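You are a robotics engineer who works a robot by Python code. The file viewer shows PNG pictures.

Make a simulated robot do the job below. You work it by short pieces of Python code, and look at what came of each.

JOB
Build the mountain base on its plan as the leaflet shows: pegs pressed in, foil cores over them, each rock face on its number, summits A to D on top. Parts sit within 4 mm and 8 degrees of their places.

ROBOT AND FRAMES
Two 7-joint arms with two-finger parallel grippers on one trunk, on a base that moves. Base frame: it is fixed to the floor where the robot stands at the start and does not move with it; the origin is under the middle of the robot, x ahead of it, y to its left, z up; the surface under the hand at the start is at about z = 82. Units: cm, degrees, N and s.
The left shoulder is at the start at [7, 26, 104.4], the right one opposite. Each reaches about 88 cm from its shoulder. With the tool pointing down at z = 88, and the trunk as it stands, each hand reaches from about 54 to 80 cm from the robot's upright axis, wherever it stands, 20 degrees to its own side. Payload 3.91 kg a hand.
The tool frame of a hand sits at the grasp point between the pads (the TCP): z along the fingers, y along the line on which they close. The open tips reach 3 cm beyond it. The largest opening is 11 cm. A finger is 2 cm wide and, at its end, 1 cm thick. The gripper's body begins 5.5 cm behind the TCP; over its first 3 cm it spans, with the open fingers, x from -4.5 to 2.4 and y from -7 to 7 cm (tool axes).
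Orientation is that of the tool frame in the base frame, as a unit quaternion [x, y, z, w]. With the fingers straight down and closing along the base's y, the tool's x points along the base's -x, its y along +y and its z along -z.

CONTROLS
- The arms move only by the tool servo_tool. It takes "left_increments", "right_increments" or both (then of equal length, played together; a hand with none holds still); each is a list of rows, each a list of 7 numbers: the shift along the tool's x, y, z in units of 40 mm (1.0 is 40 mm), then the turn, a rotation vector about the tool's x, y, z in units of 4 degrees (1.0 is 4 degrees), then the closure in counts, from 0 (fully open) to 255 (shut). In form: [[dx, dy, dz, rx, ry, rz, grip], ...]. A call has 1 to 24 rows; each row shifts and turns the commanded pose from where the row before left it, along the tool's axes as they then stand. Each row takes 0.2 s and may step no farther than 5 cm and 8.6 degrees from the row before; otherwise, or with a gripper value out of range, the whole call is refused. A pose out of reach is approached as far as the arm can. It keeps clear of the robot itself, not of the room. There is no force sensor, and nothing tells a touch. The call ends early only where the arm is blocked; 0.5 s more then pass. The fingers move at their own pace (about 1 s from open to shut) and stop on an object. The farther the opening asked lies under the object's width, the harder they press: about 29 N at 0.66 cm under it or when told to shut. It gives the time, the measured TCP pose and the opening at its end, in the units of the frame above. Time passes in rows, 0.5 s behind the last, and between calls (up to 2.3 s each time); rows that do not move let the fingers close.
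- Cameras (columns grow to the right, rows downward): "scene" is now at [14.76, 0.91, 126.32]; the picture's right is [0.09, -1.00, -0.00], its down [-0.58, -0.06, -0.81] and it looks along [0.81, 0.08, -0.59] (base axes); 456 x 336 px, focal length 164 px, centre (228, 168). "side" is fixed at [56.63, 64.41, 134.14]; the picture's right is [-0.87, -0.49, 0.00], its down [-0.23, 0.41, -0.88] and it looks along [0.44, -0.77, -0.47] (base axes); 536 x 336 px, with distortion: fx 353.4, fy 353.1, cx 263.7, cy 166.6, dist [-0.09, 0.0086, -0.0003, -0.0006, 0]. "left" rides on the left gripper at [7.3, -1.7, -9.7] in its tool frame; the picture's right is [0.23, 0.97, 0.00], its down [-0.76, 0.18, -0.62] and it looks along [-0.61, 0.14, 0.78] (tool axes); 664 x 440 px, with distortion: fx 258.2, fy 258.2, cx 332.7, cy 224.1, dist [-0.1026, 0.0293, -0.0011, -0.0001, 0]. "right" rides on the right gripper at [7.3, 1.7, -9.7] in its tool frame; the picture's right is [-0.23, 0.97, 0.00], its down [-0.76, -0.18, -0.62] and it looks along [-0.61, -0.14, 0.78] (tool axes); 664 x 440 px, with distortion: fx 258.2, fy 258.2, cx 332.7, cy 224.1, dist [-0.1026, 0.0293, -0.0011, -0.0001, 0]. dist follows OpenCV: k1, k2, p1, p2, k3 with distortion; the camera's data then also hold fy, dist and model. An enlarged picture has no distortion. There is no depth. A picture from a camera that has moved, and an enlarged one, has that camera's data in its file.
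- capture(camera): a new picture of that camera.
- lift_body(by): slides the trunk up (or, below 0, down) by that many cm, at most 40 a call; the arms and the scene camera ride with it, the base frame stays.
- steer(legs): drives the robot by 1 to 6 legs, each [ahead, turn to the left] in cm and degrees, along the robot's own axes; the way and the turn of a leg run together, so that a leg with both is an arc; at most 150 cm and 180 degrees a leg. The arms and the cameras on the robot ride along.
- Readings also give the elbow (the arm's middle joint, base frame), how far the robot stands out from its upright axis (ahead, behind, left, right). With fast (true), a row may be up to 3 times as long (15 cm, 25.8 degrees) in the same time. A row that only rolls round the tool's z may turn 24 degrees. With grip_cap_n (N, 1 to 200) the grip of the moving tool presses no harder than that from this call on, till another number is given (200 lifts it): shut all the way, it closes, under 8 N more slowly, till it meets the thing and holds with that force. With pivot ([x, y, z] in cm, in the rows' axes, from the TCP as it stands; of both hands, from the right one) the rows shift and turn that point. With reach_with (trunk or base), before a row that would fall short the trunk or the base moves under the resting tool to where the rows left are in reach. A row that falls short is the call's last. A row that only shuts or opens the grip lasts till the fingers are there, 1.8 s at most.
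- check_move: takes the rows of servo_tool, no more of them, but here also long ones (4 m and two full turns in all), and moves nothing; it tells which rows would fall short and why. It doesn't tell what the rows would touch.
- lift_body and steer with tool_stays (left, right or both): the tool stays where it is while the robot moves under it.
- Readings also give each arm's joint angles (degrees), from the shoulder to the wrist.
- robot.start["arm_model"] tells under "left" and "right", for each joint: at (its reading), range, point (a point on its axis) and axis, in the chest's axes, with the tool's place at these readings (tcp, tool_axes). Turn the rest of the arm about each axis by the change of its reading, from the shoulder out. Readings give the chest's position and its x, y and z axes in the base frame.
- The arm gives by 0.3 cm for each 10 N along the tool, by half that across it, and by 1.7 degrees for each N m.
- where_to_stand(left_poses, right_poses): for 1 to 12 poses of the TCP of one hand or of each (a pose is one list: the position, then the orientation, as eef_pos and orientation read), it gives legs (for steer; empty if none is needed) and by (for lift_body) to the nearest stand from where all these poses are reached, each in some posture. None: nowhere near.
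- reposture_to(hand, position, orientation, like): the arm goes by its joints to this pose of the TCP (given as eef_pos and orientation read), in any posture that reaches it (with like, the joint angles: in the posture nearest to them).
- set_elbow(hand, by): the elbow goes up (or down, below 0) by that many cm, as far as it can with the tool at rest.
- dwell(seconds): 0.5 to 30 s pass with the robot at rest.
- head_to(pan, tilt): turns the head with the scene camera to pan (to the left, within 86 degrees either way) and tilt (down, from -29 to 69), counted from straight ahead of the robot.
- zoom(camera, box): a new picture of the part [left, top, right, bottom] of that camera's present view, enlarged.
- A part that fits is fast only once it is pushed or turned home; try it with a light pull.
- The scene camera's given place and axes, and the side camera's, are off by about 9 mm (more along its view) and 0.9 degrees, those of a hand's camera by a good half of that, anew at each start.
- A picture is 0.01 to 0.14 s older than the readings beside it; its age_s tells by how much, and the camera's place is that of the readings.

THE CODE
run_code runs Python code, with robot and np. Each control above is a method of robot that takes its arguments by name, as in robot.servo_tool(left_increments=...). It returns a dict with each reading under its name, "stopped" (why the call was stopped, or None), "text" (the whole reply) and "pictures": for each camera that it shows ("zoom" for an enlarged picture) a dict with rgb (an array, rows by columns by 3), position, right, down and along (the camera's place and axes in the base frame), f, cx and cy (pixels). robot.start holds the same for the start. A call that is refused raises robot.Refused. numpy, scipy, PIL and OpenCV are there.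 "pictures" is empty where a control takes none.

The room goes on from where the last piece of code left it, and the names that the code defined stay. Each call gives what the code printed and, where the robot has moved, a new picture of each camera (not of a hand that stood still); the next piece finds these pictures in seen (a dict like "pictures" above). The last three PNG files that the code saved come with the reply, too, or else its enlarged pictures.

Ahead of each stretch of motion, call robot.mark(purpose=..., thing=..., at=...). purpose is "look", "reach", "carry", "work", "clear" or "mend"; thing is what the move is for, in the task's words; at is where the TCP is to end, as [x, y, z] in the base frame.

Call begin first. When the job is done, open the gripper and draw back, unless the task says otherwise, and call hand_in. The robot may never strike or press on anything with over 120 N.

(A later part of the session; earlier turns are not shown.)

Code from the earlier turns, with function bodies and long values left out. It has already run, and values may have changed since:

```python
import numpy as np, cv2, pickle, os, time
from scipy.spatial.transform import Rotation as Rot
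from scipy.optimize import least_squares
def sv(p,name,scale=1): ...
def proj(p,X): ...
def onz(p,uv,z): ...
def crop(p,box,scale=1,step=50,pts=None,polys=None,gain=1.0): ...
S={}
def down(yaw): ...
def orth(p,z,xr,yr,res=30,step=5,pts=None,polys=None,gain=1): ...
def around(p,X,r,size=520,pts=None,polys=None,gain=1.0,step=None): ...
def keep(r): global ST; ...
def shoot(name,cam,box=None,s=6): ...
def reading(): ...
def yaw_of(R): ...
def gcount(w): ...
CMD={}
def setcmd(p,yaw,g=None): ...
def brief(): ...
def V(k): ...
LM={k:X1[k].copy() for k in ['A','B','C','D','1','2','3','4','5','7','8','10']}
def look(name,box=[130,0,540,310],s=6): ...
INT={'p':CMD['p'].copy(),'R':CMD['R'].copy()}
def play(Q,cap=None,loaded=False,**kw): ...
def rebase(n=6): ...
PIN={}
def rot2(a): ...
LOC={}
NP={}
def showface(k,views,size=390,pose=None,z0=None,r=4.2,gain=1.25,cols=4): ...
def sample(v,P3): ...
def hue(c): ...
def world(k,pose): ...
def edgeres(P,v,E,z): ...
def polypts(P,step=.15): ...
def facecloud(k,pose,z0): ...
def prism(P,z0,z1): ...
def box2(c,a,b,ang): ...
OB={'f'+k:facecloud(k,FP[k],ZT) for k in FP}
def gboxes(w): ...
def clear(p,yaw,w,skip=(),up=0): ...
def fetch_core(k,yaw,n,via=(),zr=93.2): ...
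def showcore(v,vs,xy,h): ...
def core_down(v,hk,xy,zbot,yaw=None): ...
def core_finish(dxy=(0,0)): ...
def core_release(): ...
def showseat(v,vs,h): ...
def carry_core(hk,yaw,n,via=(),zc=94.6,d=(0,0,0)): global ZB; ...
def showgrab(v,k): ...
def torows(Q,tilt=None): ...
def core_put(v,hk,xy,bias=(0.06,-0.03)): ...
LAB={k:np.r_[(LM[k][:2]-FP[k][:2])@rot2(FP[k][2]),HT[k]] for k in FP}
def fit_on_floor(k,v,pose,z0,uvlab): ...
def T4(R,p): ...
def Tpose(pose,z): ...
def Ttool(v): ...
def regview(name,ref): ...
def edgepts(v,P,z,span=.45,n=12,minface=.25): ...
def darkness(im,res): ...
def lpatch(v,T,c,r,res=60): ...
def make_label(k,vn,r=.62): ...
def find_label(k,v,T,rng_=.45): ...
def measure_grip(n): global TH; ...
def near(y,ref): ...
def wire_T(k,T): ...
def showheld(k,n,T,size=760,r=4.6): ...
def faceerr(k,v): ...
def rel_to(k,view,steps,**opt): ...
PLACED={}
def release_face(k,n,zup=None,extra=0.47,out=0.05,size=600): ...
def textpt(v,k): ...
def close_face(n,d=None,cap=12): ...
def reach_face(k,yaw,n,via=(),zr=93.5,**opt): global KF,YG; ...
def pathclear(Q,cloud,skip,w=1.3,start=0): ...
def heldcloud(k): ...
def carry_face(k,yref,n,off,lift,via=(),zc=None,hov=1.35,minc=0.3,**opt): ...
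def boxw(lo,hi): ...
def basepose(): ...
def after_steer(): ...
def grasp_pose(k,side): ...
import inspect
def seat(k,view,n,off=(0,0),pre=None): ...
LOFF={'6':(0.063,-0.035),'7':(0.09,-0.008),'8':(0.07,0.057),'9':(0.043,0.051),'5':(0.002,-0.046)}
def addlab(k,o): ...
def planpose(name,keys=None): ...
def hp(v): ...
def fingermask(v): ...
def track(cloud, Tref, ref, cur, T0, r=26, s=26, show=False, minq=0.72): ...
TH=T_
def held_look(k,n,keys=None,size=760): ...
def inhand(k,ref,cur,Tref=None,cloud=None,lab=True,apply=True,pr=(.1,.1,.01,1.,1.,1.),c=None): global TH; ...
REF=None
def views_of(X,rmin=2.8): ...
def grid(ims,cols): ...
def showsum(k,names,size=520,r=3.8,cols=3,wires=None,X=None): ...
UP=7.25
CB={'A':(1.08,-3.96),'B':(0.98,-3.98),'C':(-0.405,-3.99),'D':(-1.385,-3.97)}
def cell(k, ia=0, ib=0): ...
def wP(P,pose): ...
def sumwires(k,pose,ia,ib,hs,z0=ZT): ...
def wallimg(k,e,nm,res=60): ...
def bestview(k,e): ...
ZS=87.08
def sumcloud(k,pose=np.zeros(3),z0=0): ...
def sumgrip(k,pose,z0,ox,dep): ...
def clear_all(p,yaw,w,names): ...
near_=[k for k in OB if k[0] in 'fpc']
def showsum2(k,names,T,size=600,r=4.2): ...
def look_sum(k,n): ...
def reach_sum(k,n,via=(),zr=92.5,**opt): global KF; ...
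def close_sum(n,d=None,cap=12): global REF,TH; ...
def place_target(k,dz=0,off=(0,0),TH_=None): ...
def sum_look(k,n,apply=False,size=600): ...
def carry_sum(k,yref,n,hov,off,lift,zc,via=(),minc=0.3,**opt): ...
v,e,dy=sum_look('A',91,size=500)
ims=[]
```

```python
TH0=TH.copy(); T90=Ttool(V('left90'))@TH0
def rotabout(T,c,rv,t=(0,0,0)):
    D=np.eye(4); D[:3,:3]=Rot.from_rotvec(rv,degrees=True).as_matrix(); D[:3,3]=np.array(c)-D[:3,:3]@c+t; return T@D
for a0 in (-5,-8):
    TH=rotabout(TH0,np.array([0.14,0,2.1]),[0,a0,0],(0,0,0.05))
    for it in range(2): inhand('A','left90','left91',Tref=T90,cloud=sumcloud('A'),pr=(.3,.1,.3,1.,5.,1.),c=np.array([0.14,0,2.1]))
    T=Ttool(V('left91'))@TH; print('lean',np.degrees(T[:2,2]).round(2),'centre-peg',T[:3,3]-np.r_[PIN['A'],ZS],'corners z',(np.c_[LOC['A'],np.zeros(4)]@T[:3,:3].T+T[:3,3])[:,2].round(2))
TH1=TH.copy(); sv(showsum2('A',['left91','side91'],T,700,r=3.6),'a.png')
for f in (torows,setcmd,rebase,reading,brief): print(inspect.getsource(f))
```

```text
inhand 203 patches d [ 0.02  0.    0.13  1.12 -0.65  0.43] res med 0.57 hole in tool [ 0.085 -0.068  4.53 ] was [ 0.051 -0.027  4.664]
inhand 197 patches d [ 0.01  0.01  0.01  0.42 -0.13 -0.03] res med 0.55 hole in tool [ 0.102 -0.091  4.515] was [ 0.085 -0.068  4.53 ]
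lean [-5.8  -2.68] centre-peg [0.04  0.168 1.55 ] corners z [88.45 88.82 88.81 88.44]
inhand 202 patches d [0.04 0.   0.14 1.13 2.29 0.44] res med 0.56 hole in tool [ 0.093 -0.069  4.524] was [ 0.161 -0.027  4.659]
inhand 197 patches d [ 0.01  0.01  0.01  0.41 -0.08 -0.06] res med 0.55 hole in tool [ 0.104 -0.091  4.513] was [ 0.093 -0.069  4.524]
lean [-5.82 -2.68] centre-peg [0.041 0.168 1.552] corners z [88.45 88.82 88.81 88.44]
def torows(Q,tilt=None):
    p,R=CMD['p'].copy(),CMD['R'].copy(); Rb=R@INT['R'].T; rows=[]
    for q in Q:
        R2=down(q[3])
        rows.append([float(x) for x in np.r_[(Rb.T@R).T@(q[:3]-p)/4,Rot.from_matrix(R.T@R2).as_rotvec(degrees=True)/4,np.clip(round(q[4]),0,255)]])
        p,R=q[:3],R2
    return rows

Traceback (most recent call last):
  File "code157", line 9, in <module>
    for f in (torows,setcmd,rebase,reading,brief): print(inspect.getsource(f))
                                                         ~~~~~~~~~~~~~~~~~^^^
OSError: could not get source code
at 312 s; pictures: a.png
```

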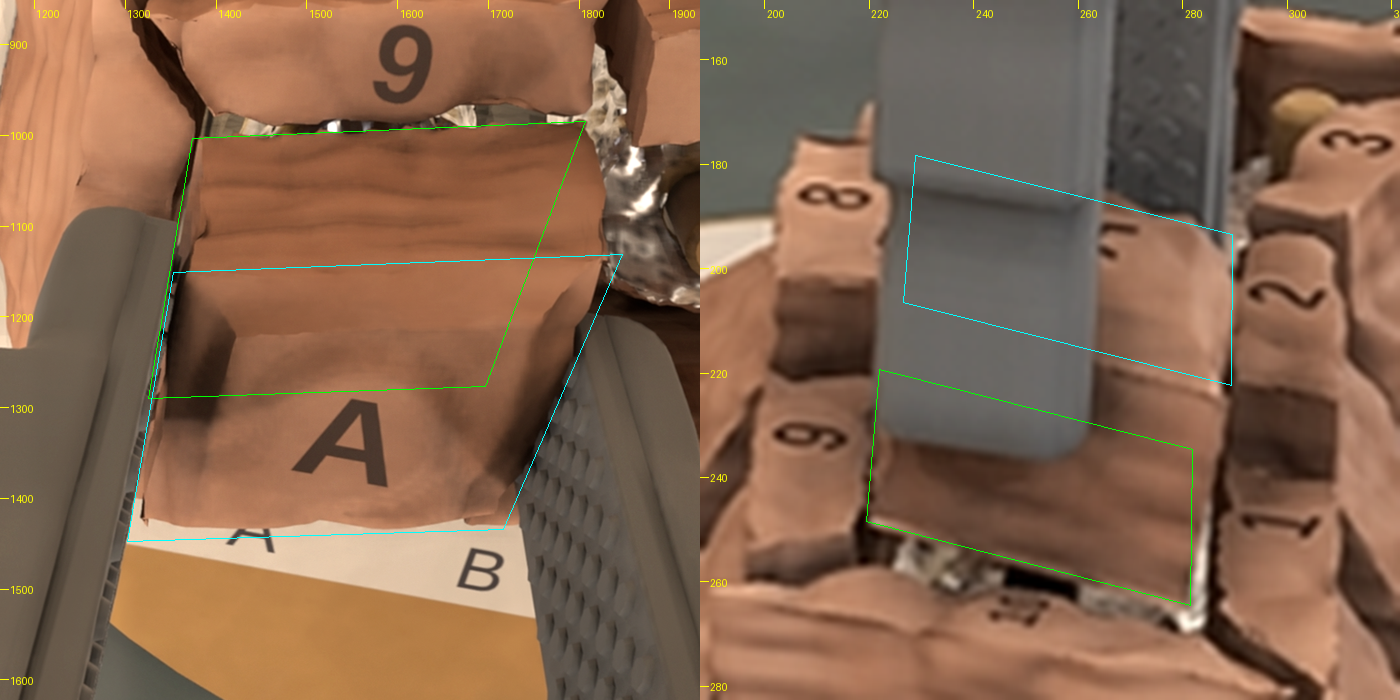

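```python
def playT(P,cap=None,loaded=False):
    # P: list of (position, rotation matrix, grip), commanded poses
    p,R=CMD['p'].copy(),CMD['R'].copy(); Ri=INT['R'].copy(); pi_=INT['p'].copy(); rows=[]
    for p2,R2,g in P:
        rv=Rot.from_matrix(R.T@R2).as_rotvec(degrees=True); t=Ri.T@(p2-p); rows.append([float(x) for x in np.r_[t/4,rv/4,np.clip(round(g),0,255)]])
        pi_=pi_+Ri@t; Ri=Ri@Rot.from_rotvec(rv,degrees=True).as_matrix(); p,R=np.array(p2),R2
    kw={} if cap is None else {'grip_cap_n':cap}
    r=keep(robot.servo_tool(left_increments=rows,**kw)); INT['p'],INT['R']=pi_,Ri
    CMD.update(p=p,R=R,yaw=near(yaw_of(R),CMD['yaw']),g=P[-1][2]); brief(); assert not r['stopped'],r['stopped']
def interpT(W,g=None,v=0.25,w=1.6):
    p,R=CMD['p'],CMD['R']; out=[]; g=CMD['g'] if g is None else g
    for p2,R2 in W:
        rv=Rot.from_matrix(R.T@R2).as_rotvec(degrees=True); n=max(1,int(np.ceil(max(np.linalg.norm(p2-p)/v,np.linalg.norm(rv)/w)-1e-6)))
        out+=[(p+(p2-p)*t,R@Rot.from_rotvec(rv*t,degrees=True).as_matrix(),g) for t in np.arange(1,n+1)/n]; p,R=p2,R2
    return out
def NB(k):
    b=np.array(CB[k])/np.hypot(*CB[k]); return rot2(UP)@np.array([-b[1],b[0]]),rot2(UP)@-b   # wall normal (to the back row), along the corridor (to face 10)
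def sum_pose(k,dz,on,oa):
    n_,a_=NB(k); return Tpose(np.r_[PIN[k]+on*n_+oa*a_,UP],ZS+dz)
def cmd_for(Tdes,Tmeas,turn=True,base=None):
    # commanded pose that brings the held part to Tdes, given the measured tool pose that belongs to the commanded pose `base`
    p0,R0=base or (CMD['p'],CMD['R']); Rd=(Tdes@np.linalg.inv(TH))[:3,:3] if turn else Tmeas[:3,:3]
    pd=Tdes[:3,3]-Rd@TH[:3,3]; return p0+pd-Tmeas[:3,3],Rd@Tmeas[:3,:3].T@R0
def sum_look(k,n,apply=False,size=600,pr=None):
    name='left%d'%n; look(name,[100,0,560,300]); shoot('side%d'%n,'side',[265,100,355,170]); v=planpose(name)
    Th=inhand(k,REF,name,Tref=TREF,cloud=sumcloud(k),apply=apply,pr=pr or (.1,.1,.01 if apply else .05,1.,1.,1.))
    T=Ttool(v)@Th; e=np.r_[T[:2,3]-PIN[k],T[2,3]-ZS]; dy=np.degrees(np.arctan2(T[1,0],T[0,0]))-UP; n_,a_=NB(k)
    print('across %.3f along %.3f dz %.3f'%(e[:2]@n_,e[:2]@a_,e[2]),'yaw %.2f'%dy,'lean',np.degrees(T[:2,2]).round(2))
    sv(showsum2(k,[name,'side%d'%n],T,size,r=3.8),'a.png'); return v,e,dy
rv=Rot.from_matrix(TH0[:3,:3].T@TH1[:3,:3]).as_rotvec(degrees=True); print('turned in hand by',rv)
TH=TH1.copy(); TH[:3,:3]=TH0[:3,:3]@Rot.from_rotvec([0,rv[1],0],degrees=True).as_matrix(); TH[1,3]=-0.03
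base90=(np.array([97.722,-32.453,93.829]),CMD['R']); print(CMD['p'])
p2,R2=cmd_for(sum_pose('A',2.1,-0.15,0.0),Ttool(V('left90')),base=base90); print(p2)
robot.mark(purpose='mend',thing='summit A',at=[float(x) for x in p2])
P=interpT([(CMD['p']+[0,0,0.85],CMD['R'])],v=0.43); save=dict(CMD); CMD.update(p=P[-1][0]); P+=interpT([(p2,R2)]); CMD.update(save)
playT(P); REF='left90'; TREF=T90
v,e,dy=sum_look('A',92,apply=True,pr=(.1,.1,.1,1.,2.,1.))
```

```text
turned in hand by [ 1.509 -5.788  0.482]
[ 97.77  -32.467  92.616]
[ 97.894 -32.542  93.708]
t 313.6 tcp [ 98.02 -32.58  93.53] yaw -172.79 lean [-5.67 -1.05] cmd-err [ 0.126 -0.038 -0.178] w 3.78 q [  94   62 -113   75  -74   12  -23] elbow [ 85. -16. 127.] chestz 126.96 stopped None
left92 dv [-0.1   0.08  0.05  0.02 -0.01 -0.02] D AIN BA SE 6 7 8 5 3 4  max 2.4
inhand 169 patches d [-0.03 -0.01 -0.01  1.15 -0.22  0.34] res med 0.45 hole in tool [ 0.086 -0.067  4.526] was [ 0.104 -0.03   4.513]
across -0.048 along 0.048 dz 2.093 yaw 0.39 lean [-0.01 -1.39]
at 314 s; pictures: scene, left, side, a.png
```

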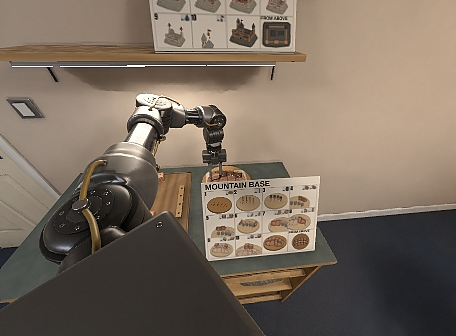

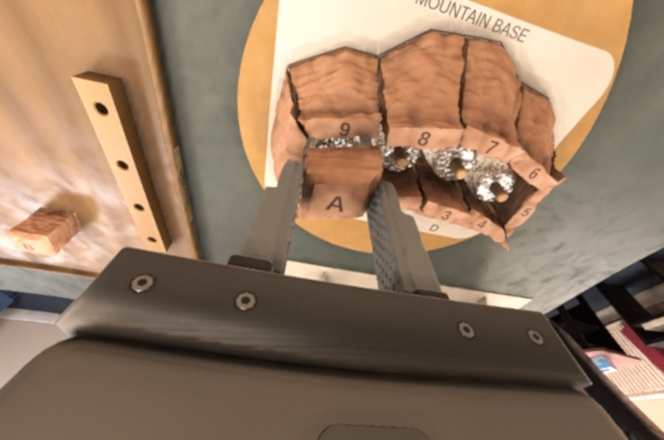

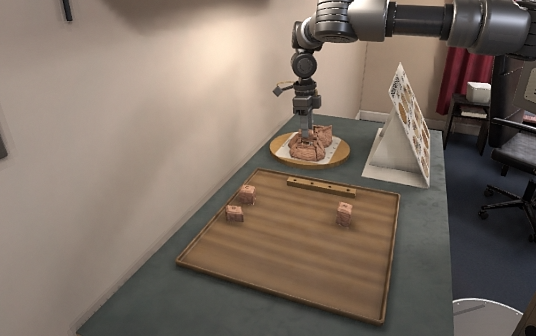

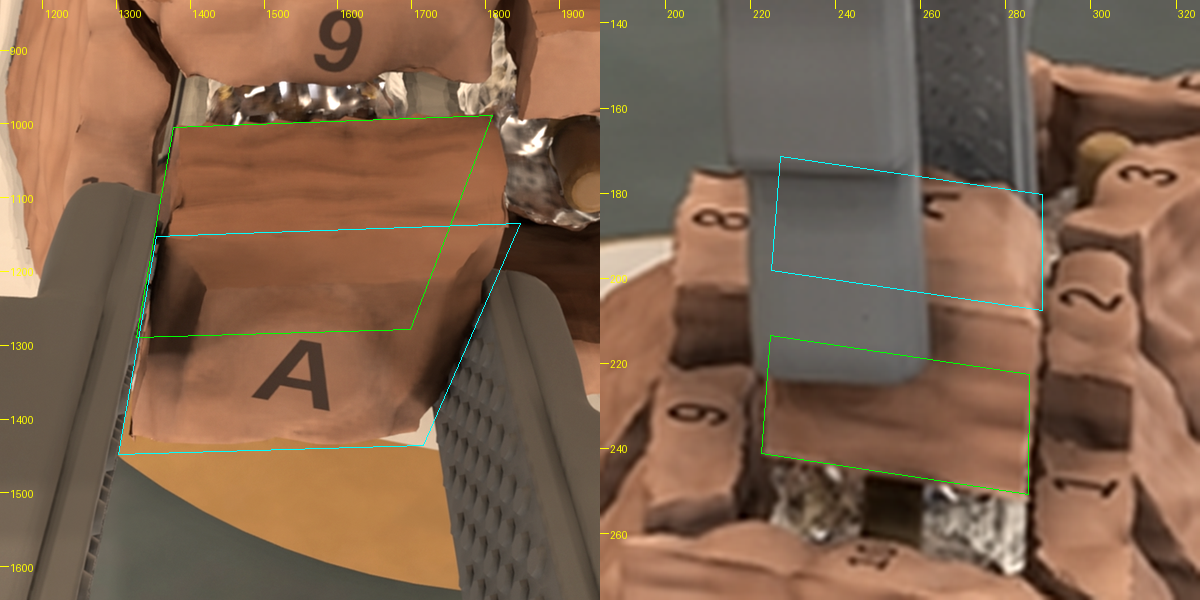

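```python
for n in (90,91,92):
    out=[]
    for k in ['9','1','10','8','2']:
        T=PLACED[k]; r_=[]
        for cam in ('left','side'):
            v_=V(cam+str(n)); uv,q=find_label(k,v_,T,rng_=.6)
            r_.append(None if uv is None or q<.8 else (onz(v_,uv,LM['L'+k][2])[0]-LM['L'+k])[:2].round(2).tolist())
        out.append((k,r_))
    print(n,out)
T=PLACED['9']; W=wire_T('9',T); ims=[]
for vn in ('left90','left92','side90','side92'):
    v_=V(vn); ims.append(around(v_,W[0][:5].mean(0)*.6+W[1][:4].mean(0)*.4,4.4,750,polys=[(proj(v_,w),c) for w,c in zip(W,[(0,255,0),(0,255,255),(255,255,0),(255,255,0)])],gain=1.15))
sv(grid(ims,2),'a.png')
```

```text
90 [('9', [[0.0, -0.0], [-0.0, -0.02]]), ('1', [None, [-0.01, 0.01]]), ('10', [None, None]), ('8', [[0.01, -0.01], [0.0, -0.0]]), ('2', [None, [0.0, -0.01]])]
91 [('9', [[0.0, -0.0], [-0.0, -0.02]]), ('1', [None, [-0.01, 0.01]]), ('10', [None, None]), ('8', [[0.01, -0.0], [0.0, -0.0]]), ('2', [None, [0.0, -0.01]])]
92 [('9', [[0.07, 0.01], [0.06, -0.01]]), ('1', [None, [-0.02, 0.01]]), ('10', [None, None]), ('8', [[0.01, -0.0], None]), ('2', [None, [0.0, -0.01]])]
at 314 s; pictures: a.png
```

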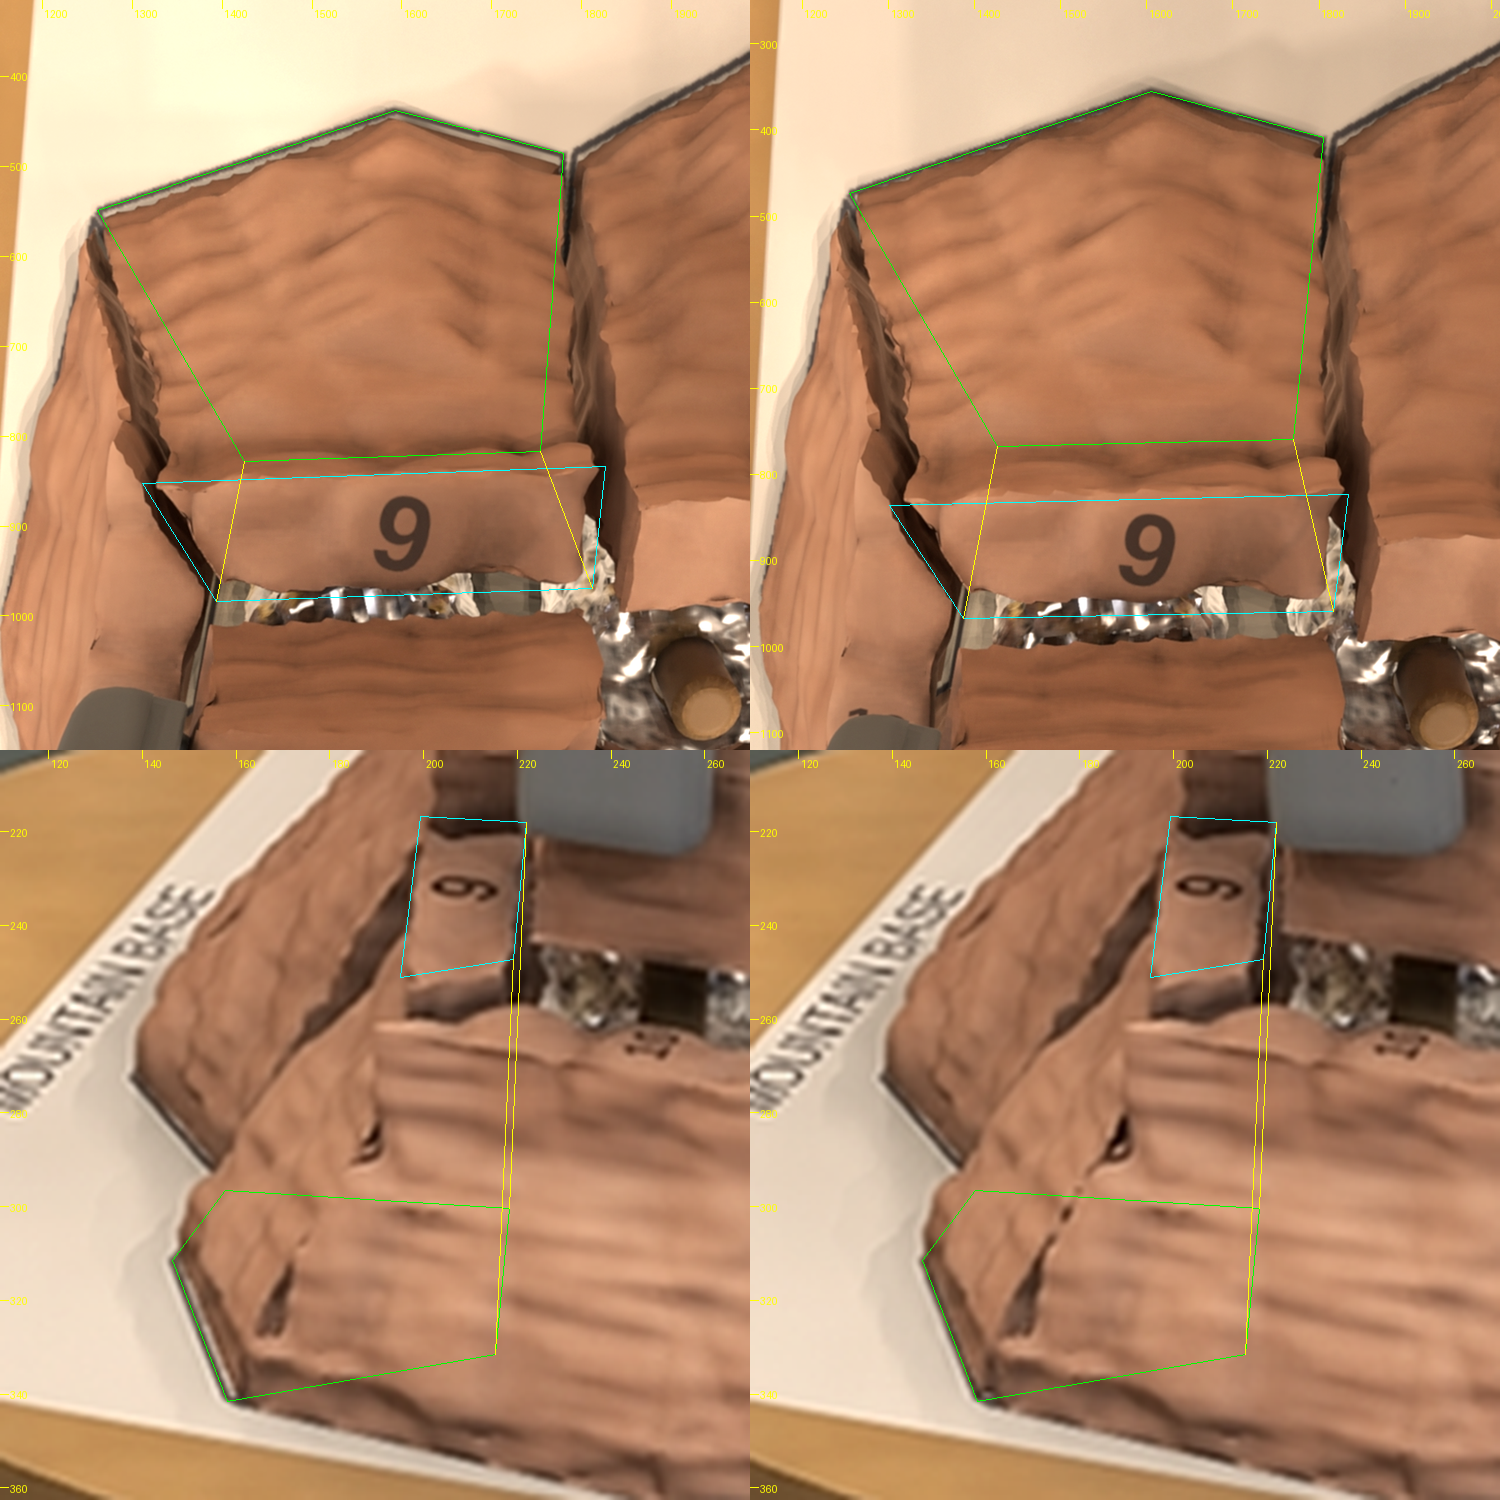

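```python
addlab('9',(0.043+0.07,0.051+0.01)); OB['f9'][:,:2]+=[0.07,0.01]
def step_sum(k,view,steps,turn=False,v=0.25,loaded=False):
    Tm=Ttool(view); playT(interpT([cmd_for(sum_pose(k,*s_),Tm,turn=turn) for s_ in steps],v=v))
robot.mark(purpose='carry',thing='summit A',at=[float(x) for x in (sum_pose('A',0,0,0)@np.linalg.inv(TH))[:3,3]])
step_sum('A',v,[(1.9,-0.07,-0.01),(1.6,-0.07,-0.01)],v=0.2); v,e,dy=sum_look('A',93)
```

```text
t 314.7 tcp [ 97.87 -32.53  93.21] yaw -172.79 lean [-5.67 -1.05] cmd-err [-0.026  0.074 -0.005] w 3.78 q [  93   62 -113   74  -73   12  -23] elbow [ 85. -16. 127.] chestz 126.96 stopped None
left93 dv [ 0.03 -0.    0.02  0.04  0.03 -0.02] D AIN BA SE 6 7 8 9 5 3 4  max 2.2
inhand 167 patches d [ 0.    0.   -0.    0.22 -0.05 -0.11] res med 0.46 hole in tool [ 0.089 -0.079  4.527] was [ 0.086 -0.067  4.526]
across -0.069 along 0.028 dz 1.597 yaw 0.28 lean [-0.03 -1.62]
at 315 s; pictures: scene, left, side, a.png
```

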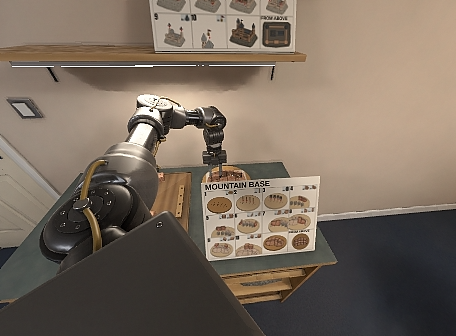

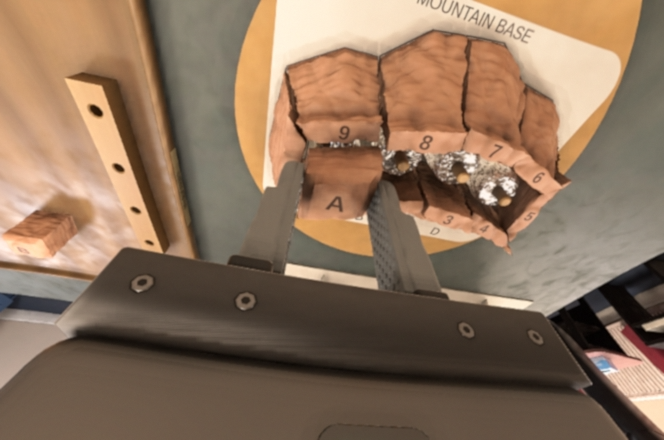

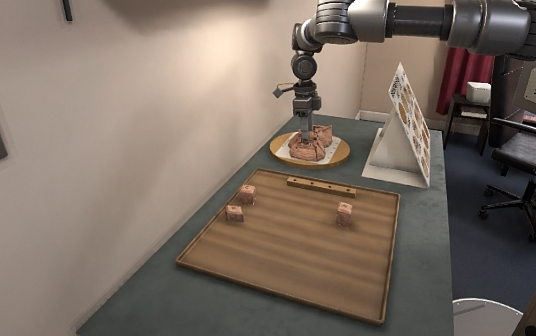

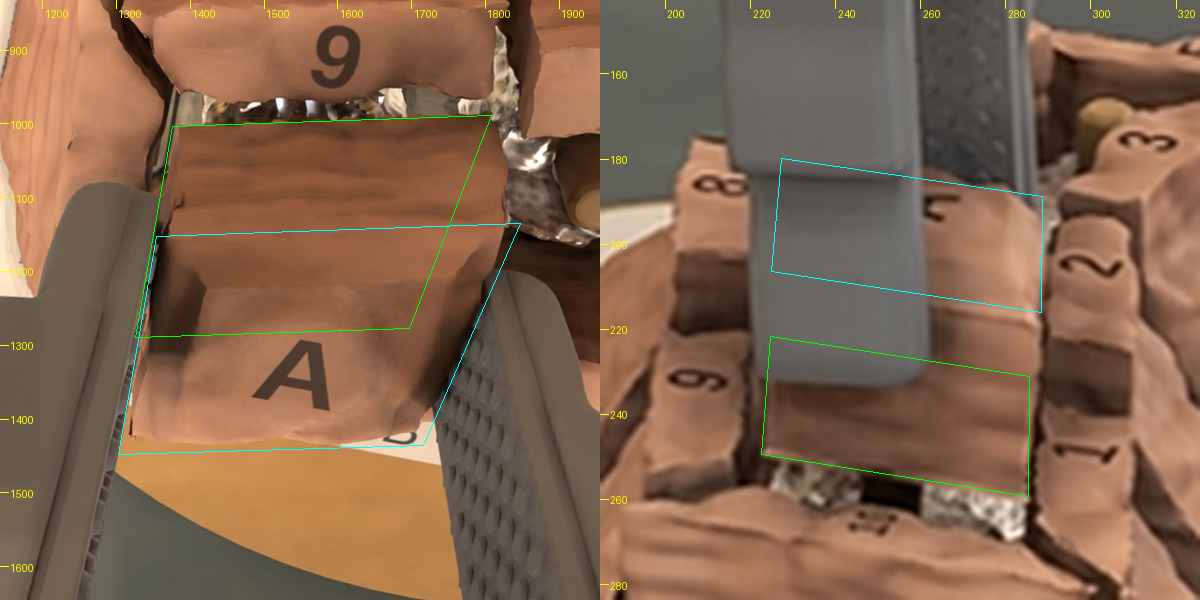

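```python
step_sum('A',v,[(1.58,0.04,-0.02),(1.15,0.04,-0.02)],v=0.15); v,e,dy=sum_look('A',94)
```

```text
t 315.7 tcp [ 98.02 -32.63  92.84] yaw -172.79 lean [-5.67 -1.05] cmd-err [ 0.004 -0.035  0.074] w 3.78 q [  93   62 -113   74  -72   12  -23] elbow [ 85. -16. 127.] chestz 126.96 stopped None
left94 dv [-0.02  0.03  0.03  0.07  0.    0.  ] D AIN BA SE 6 7 8 9 5 3 4  max 2.4
inhand 168 patches d [-0.    0.   -0.    0.11  0.07 -0.13] res med 0.47 hole in tool [ 0.08  -0.074  4.53 ] was [ 0.086 -0.067  4.526]
across -0.009 along -0.084 dz 1.242 yaw 0.27 lean [ 0.08 -1.51]
at 316 s; pictures: scene, left, side, a.png
```

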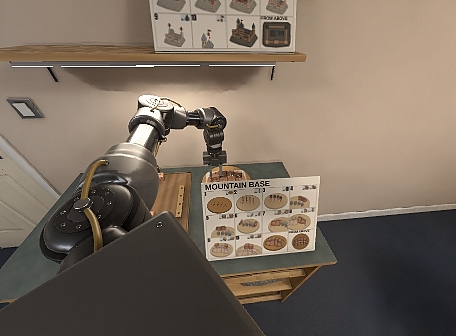

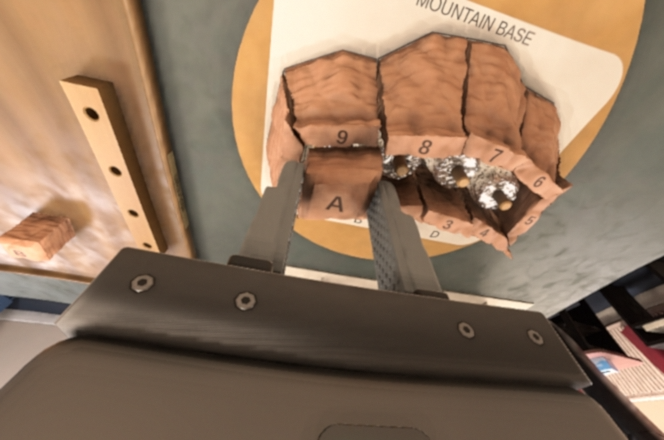

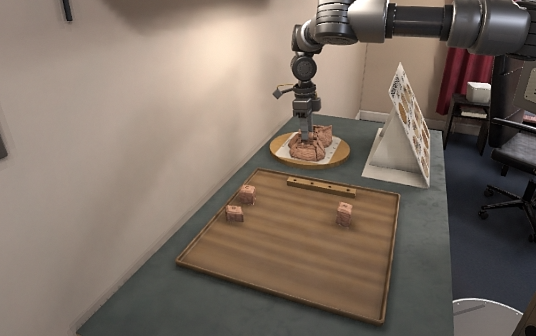

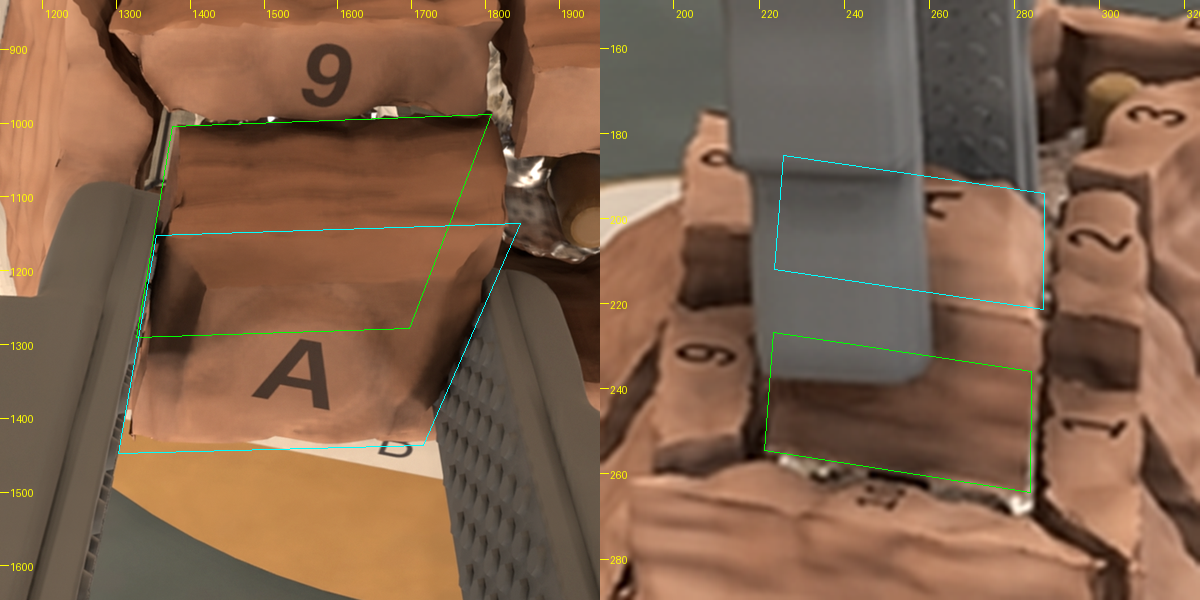

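```python
step_sum('A',v,[(1.26,-0.03,-0.02),(0.9,-0.03,-0.02)],v=0.13); v,e,dy=sum_look('A',95)
```

```text
t 316.8 tcp [ 98.01 -32.57  92.44] yaw -172.79 lean [-5.67 -1.05] cmd-err [ 0.045 -0.033  0.019] w 3.78 q [  92   62 -113   74  -72   12  -23] elbow [ 85. -16. 127.] chestz 126.96 stopped None
left95 dv [-0.06  0.07  0.03  0.03 -0.01 -0.05] D AIN BA SE 6 8 9 5 3 4  max 2.2
inhand 168 patches d [-0.    0.   -0.    0.07  0.2  -0.14] res med 0.51 hole in tool [ 0.075 -0.071  4.531] was [ 0.086 -0.067  4.526]
across -0.040 along 0.019 dz 0.890 yaw 0.28 lean [ 0.2  -1.41]
at 317 s; pictures: scene, left, side, a.png
```

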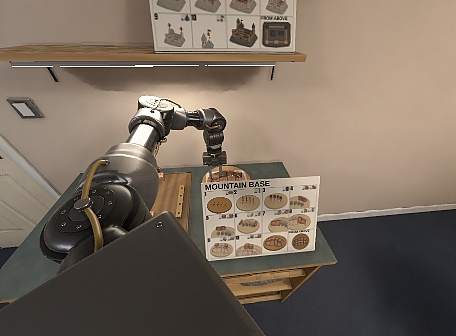

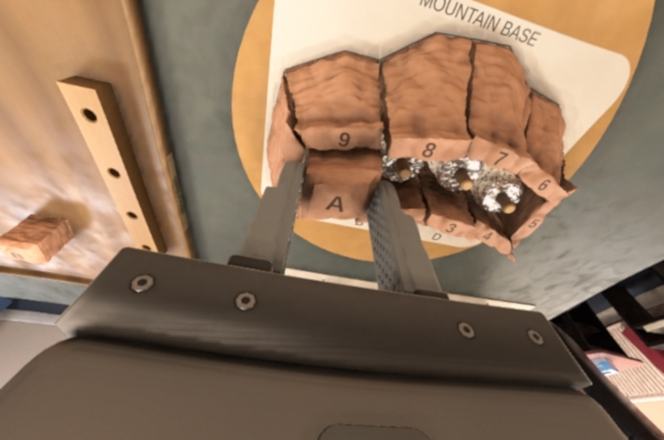

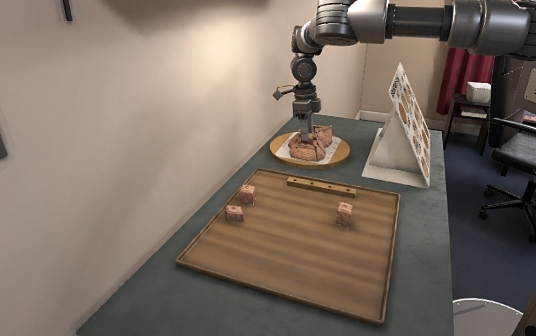

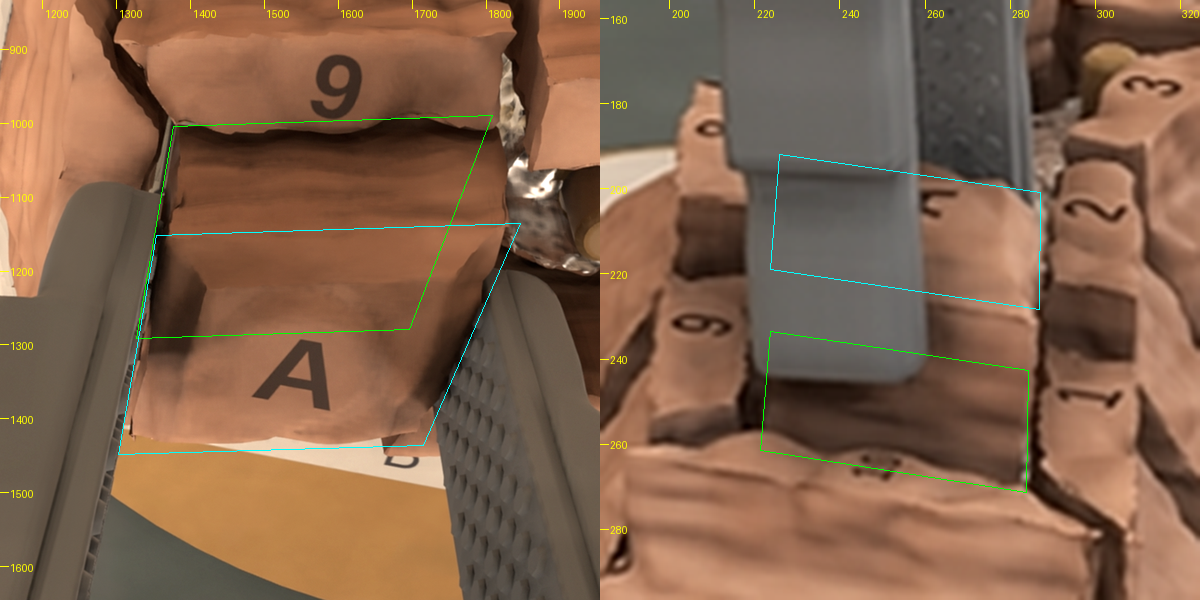

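```python
def finger_gaps(Tt,w,names,infl=0.1):
    out={}
    for k in names:
        C=OB[k].copy()
        if k[0]=='f': C[:,:2]-=infl*rot2(NP[k[1:]])[:,0]
        L=(C-Tt[:3,3])@Tt[:3,:3]; out[k]=min(np.linalg.norm(np.maximum(np.maximum(lo-L,L-hi),0),axis=1).min() for lo,hi in gboxes(w))
    return ' '.join('%s %.2f'%(k,d) for k,d in sorted(out.items(),key=lambda t:t[1])[:4])
Tm=Ttool(v)
for dz in (0.6,0.3,0):
    for sh in (0,0.07):
        Tt=Tm.copy(); Tt[2,3]-=0.89-dz; Tt[:2,3]+=sh*NB('A')[0]; print(dz,sh,finger_gaps(Tt,3.8,near_),'| open',finger_gaps(Tt,4.2,near_))
sv(cv2.resize(V('left95')['rgb'][950:1650,1550:2250],(1000,1000)),'a.png')
```

```text
0.6 0 f2 0.04 f9 0.42 f10 0.69 f1 0.88 | open f2 0.03 f9 0.42 f10 0.68 pegB 0.92
0.6 0.07 f2 0.10 f9 0.37 f10 0.69 f1 0.91 | open f2 0.06 f9 0.38 f10 0.69 pegB 0.93
0.3 0 f2 0.06 f9 0.30 f10 0.39 f1 0.63 | open f2 0.01 f9 0.31 f10 0.39 pegB 0.67
0.3 0.07 f2 0.12 f9 0.23 f10 0.39 f1 0.66 | open f2 0.07 f9 0.26 f10 0.39 pegB 0.68
0 0 f2 0.05 f10 0.09 f9 0.27 f1 0.43 | open f2 0.02 f10 0.09 f9 0.28 pegB 0.47
0 0.07 f10 0.09 f2 0.12 f9 0.20 f1 0.48 | open f2 0.07 f10 0.09 f9 0.23 pegB 0.48
at 317 s; pictures: a.png
```

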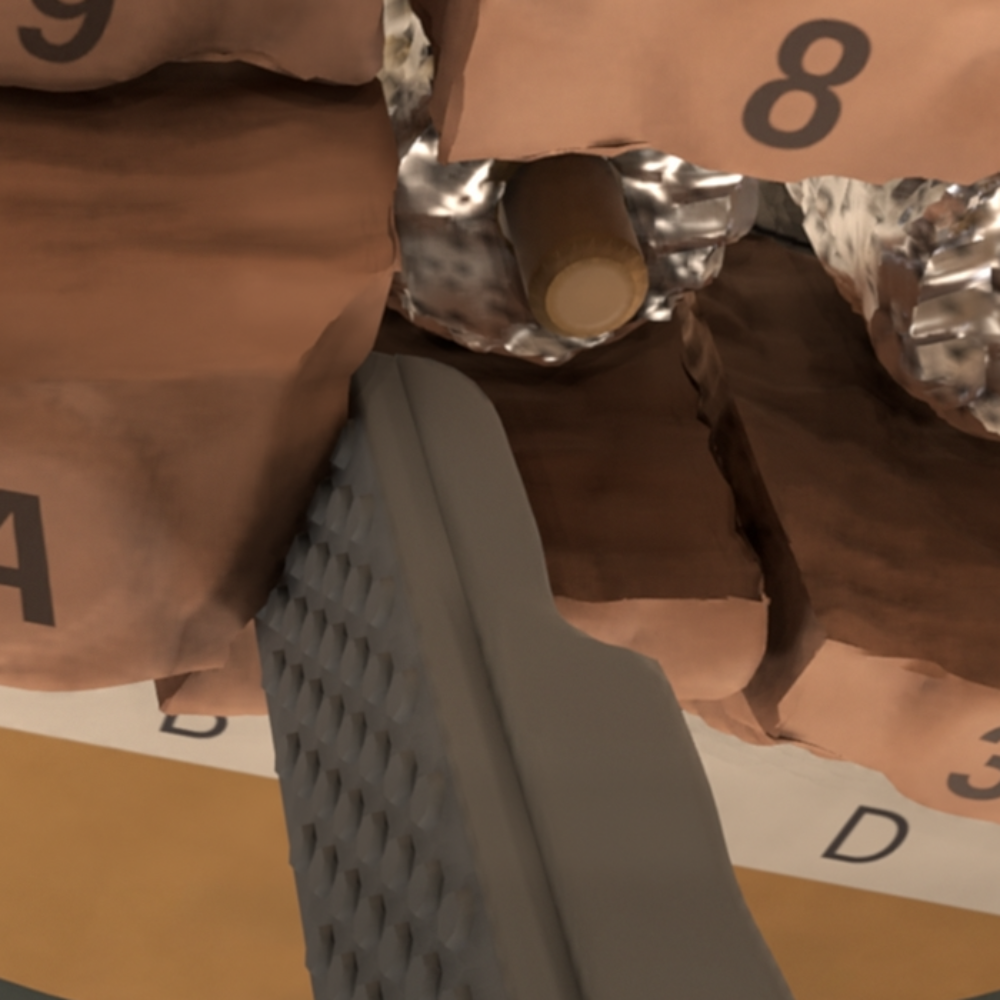

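```python
step_sum('A',v,[(0.75,0.04,0.02),(0.3,0.04,0.02)],v=0.16); v,e,dy=sum_look('A',96,size=500)
if abs(e[2]-0.3)<0.11:
    os.replace('a.png','b.png'); playT(interpT([(CMD['p']-[0,0,e[2]+0.12],CMD['R'])],v=0.15)); v,e,dy=sum_look('A',97,size=500)
```

```text
t 317.9 tcp [ 98.05 -32.49  91.86] yaw -172.67 lean [-5.89 -1.07] cmd-err [0.024 0.013 0.032] w 3.78 q [  91   61 -113   73  -71   12  -24] elbow [ 85. -16. 126.] chestz 126.96 stopped None
left96 dv [0.05 0.07 0.06 0.06 0.01 0.01] D UN AIN BA SE 7 8 9 5 3 4  max 2.3
inhand 160 patches d [-0.01  0.   -0.01  0.06  0.14 -0.17] res med 0.39 hole in tool [ 0.073 -0.07   4.535] was [ 0.086 -0.067  4.526]
across 0.063 along -0.012 dz 0.254 yaw 0.26 lean [ 0.22 -1.42]
t 318.6 tcp [ 98.02 -32.54  91.67] yaw -172.68 lean [-5.66 -1.17] cmd-err [-0.006 -0.037  0.217] w 3.78 q [  91   61 -113   73  -71   12  -24] elbow [ 85. -16. 126.] chestz 126.93 stopped None
left97 dv [ 0.01  0.03 -0.01  0.05  0.02 -0.03] D AIN BA SE 6 8 9 5 3 4  max 2.3
inhand 155 patches d [-0.01 -0.   -0.01 -0.05  0.24 -0.19] res med 0.39 hole in tool [ 0.063 -0.065  4.543] was [ 0.086 -0.067  4.526]
across 0.022 along -0.042 dz 0.168 yaw 0.26 lean [ 0.23 -1.2 ]
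at 319 s; pictures: scene, left, side, b.png, a.png
```

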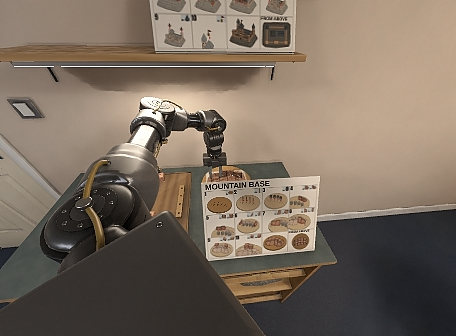

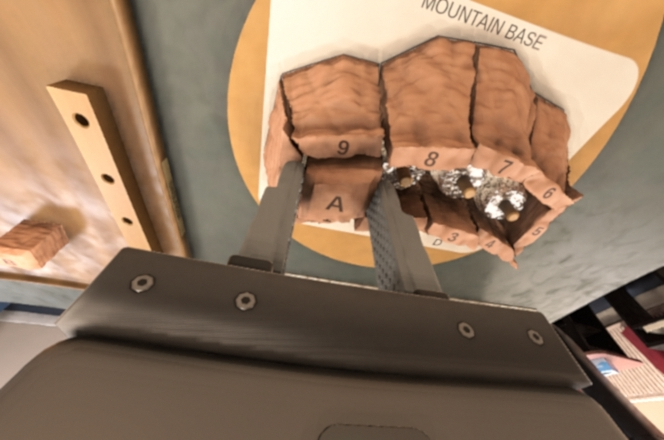

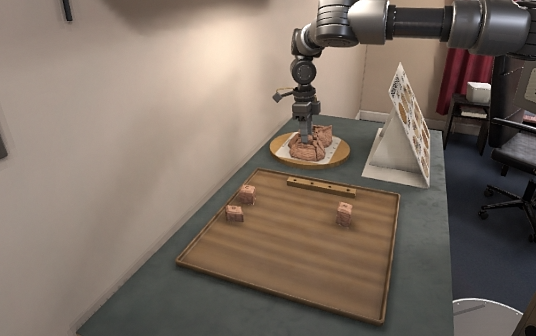

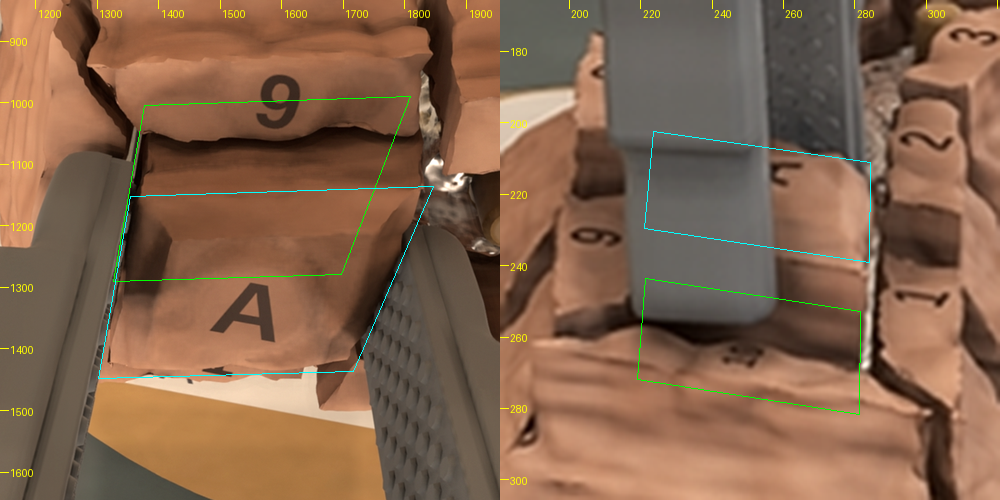

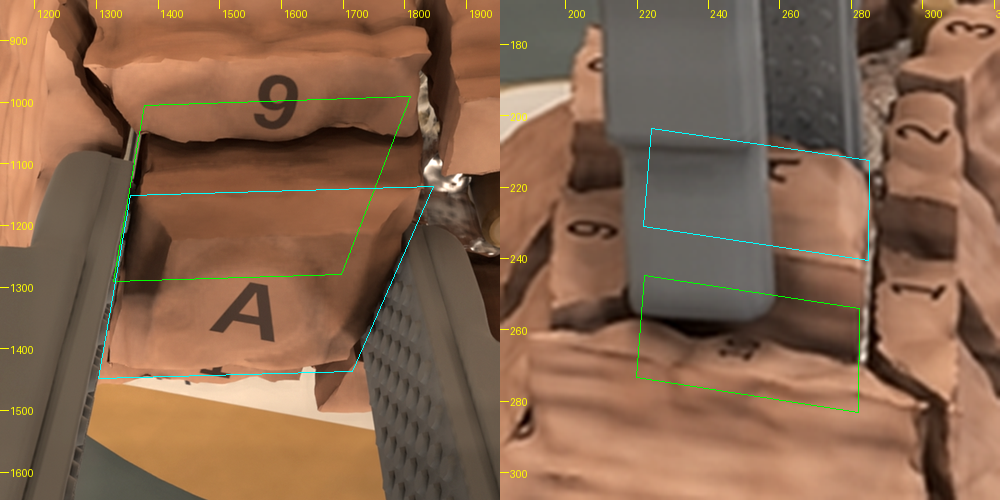

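```python
def tri_label(k,names,T):
    O=[];D_=[]
    for nm in names:
        v2=V(nm); uv,q=find_label(k,v2,T,rng_=.6)
        if uv is None or q<.85: print('no label in',nm,q); continue
        X=onz(v2,uv,80.)[0]; O.append(v2['position']); D_.append((X-v2['position'])/np.linalg.norm(X-v2['position']))
    X0=T[:3,:3]@LAB[k]+T[:3,3]
    s=least_squares(lambda X:np.r_[np.concatenate([np.cross(X-o,d_) for o,d_ in zip(O,D_)]),(X-X0)*1e-3],X0); return s.x-X0,np.abs(s.fun).max()
def release_sum(k,n,extra=0.42,zup=95.2,side=(0,0),unload=0.17):
    p,R=CMD['p'].copy(),CMD['R'].copy(); w=ST['left_gripper_width']; g=gcount(w+extra); ax=-R[:,2]; p1=p+[0,0,unload]+np.r_[side,0]
    p2=p1+ax*1.9; p3=np.r_[p2[:2],zup]
    robot.mark(purpose='clear',thing='summit '+k,at=[float(x) for x in p3])
    R3=down(CMD['yaw']); half=R@Rot.from_rotvec(Rot.from_matrix(R.T@R3).as_rotvec()*.5).as_matrix()
    playT([(p1,R,255),(p1,R,g),(p1+ax*.3,R,g),(p1+ax*1.0,R,g),(p2,R,g),((p2+p3)/2,half,gcount(w+.8)),(p3,R3,gcount(w+1.1))])
    look('left%d'%n,[100,0,560,300]); shoot('side%d'%n,'side',[265,100,355,170]); v=planpose('left%d'%n)
    T=Tpose(np.r_[PIN[k],UP],ZS); d,r=tri_label(k,['left%d'%n,'side%d'%n],T); n_,a_=NB(k)
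    print('label off its place',d,'across %.2f along %.2f'%(d[:2]@n_,d[:2]@a_),'res %.2f'%r); T[:3,3]+=d
    sv(showsum2(k,['left%d'%n,'side%d'%n],T,650),'a.png'); OB['s'+k]=sumcloud(k,np.r_[T[:2,3],UP],T[2,3]); SUM[k]=T
def faces_moved(n):
    out={}
    for k in LOFF:
        for cam in ('left','side'):
            v_=V(cam+str(n)); u=proj(v_,LM['L'+k])[0]; hh,ww=v_['rgb'].shape[:2]
            if not(20<u[0]<ww-20 and 20<u[1]<hh-20): continue
            uv,q=find_label(k,v_,PLACED[k],rng_=.6)
            if uv is not None and q>.9: out[k]=(onz(v_,uv,LM['L'+k][2])[0]-LM['L'+k])[:2]; break
    print('faces moved',{k:d.round(2).tolist() for k,d in out.items()}); return out
SUM={}
release_sum('A',98); fm=faces_moved(98)
```

```text
t 320.8 tcp [ 98.08 -32.66  95.21] yaw -172.55 lean [0.34 0.02] cmd-err [-0.14  -0.191  0.01 ] w 4.89 q [  96   64 -111   81  -74    5  -19] elbow [ 84. -14. 128.] chestz 126.94 stopped None
left98 dv [-0.01  0.02  0.04  0.07  0.    0.01] A B MO UN AIN BA SE 6 7 8 9 5 3 4  max 2.4
label off its place [ 0.053 -0.057  0.111] across 0.03 along -0.07 res 0.01
faces moved {'6': [0.02, 0.02], '7': [-0.01, 0.02], '8': [0.01, 0.01], '9': [0.0, -0.0], '5': [0.01, -0.01], '2': [0.0, -0.01], '3': [-0.01, -0.01], '4': [-0.0, 0.0]}
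at 321 s; pictures: scene, left, side, a.png
```

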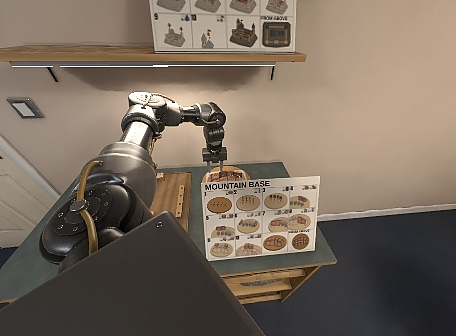

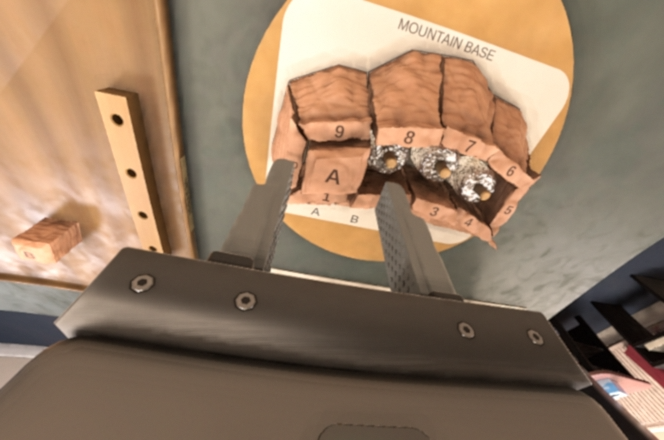

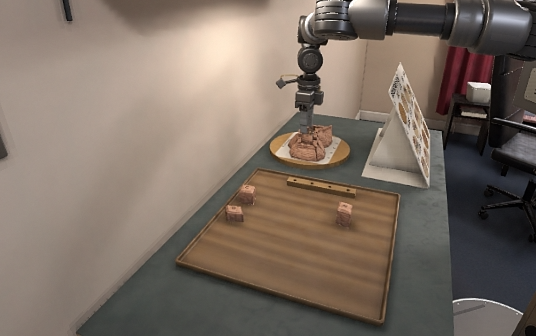

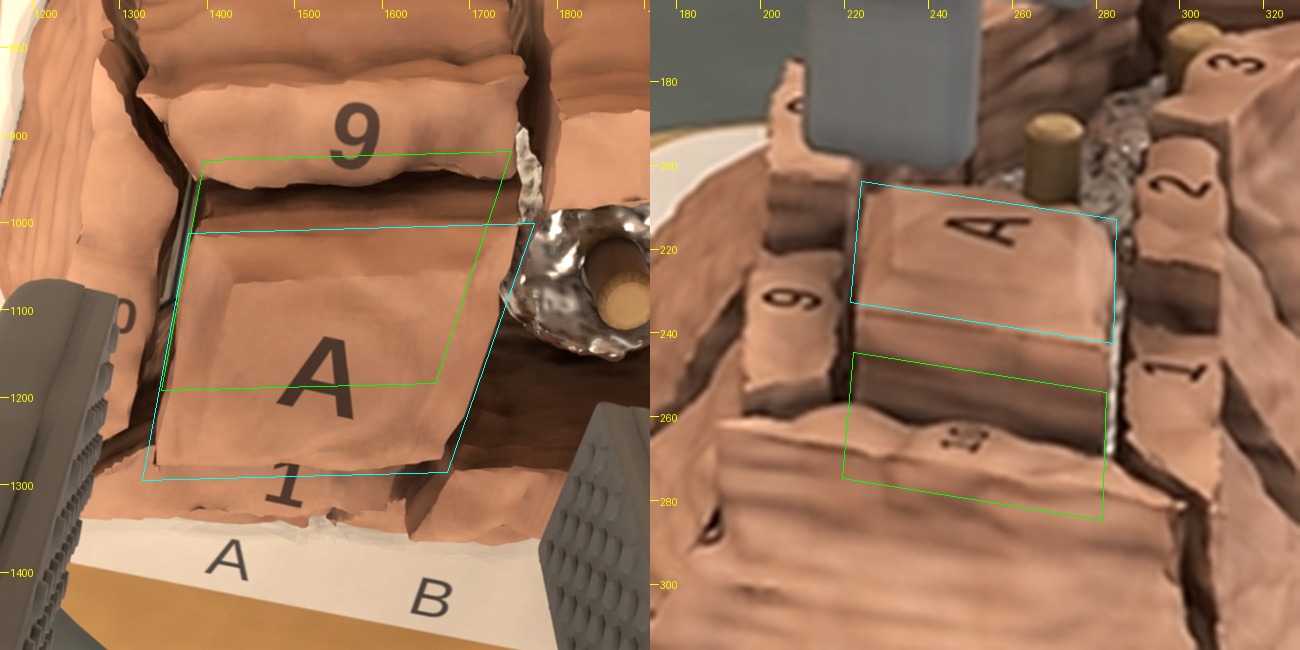

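```python
ZS=87.19
shoot('sideC','side',[255,60,345,130]); sd=V('sideC'); Tt=Ttool(V('left98'))
pts={'%g'%x:proj(sd,Tt[:3,:3]@[x,-1.7,-10]+Tt[:3,3])[0] for x in (7.3,9,10,11,12)}
sv(crop(sd,[0,0,sd['rgb'].shape[1],sd['rgb'].shape[0]],2.4,50,pts,None,1.6),'a.png')
nw=np.array([0.9917,0.1288]); ims=[]
for nm in ('left82o','left66o','left71o'):
    ims.append(cv2.resize(orth(V(nm),81.87,(98,122),(-14,10),res=21,step=2,polys=[np.array([nw*u+t*np.array([-nw[1],nw[0]]) for t in (-30,-18)]) for u in (104,108,112)],gain=1.2),(504,504)))
sv(np.hstack(ims),'b.png')
```

```text
at 321 s; pictures: a.png, b.png
```

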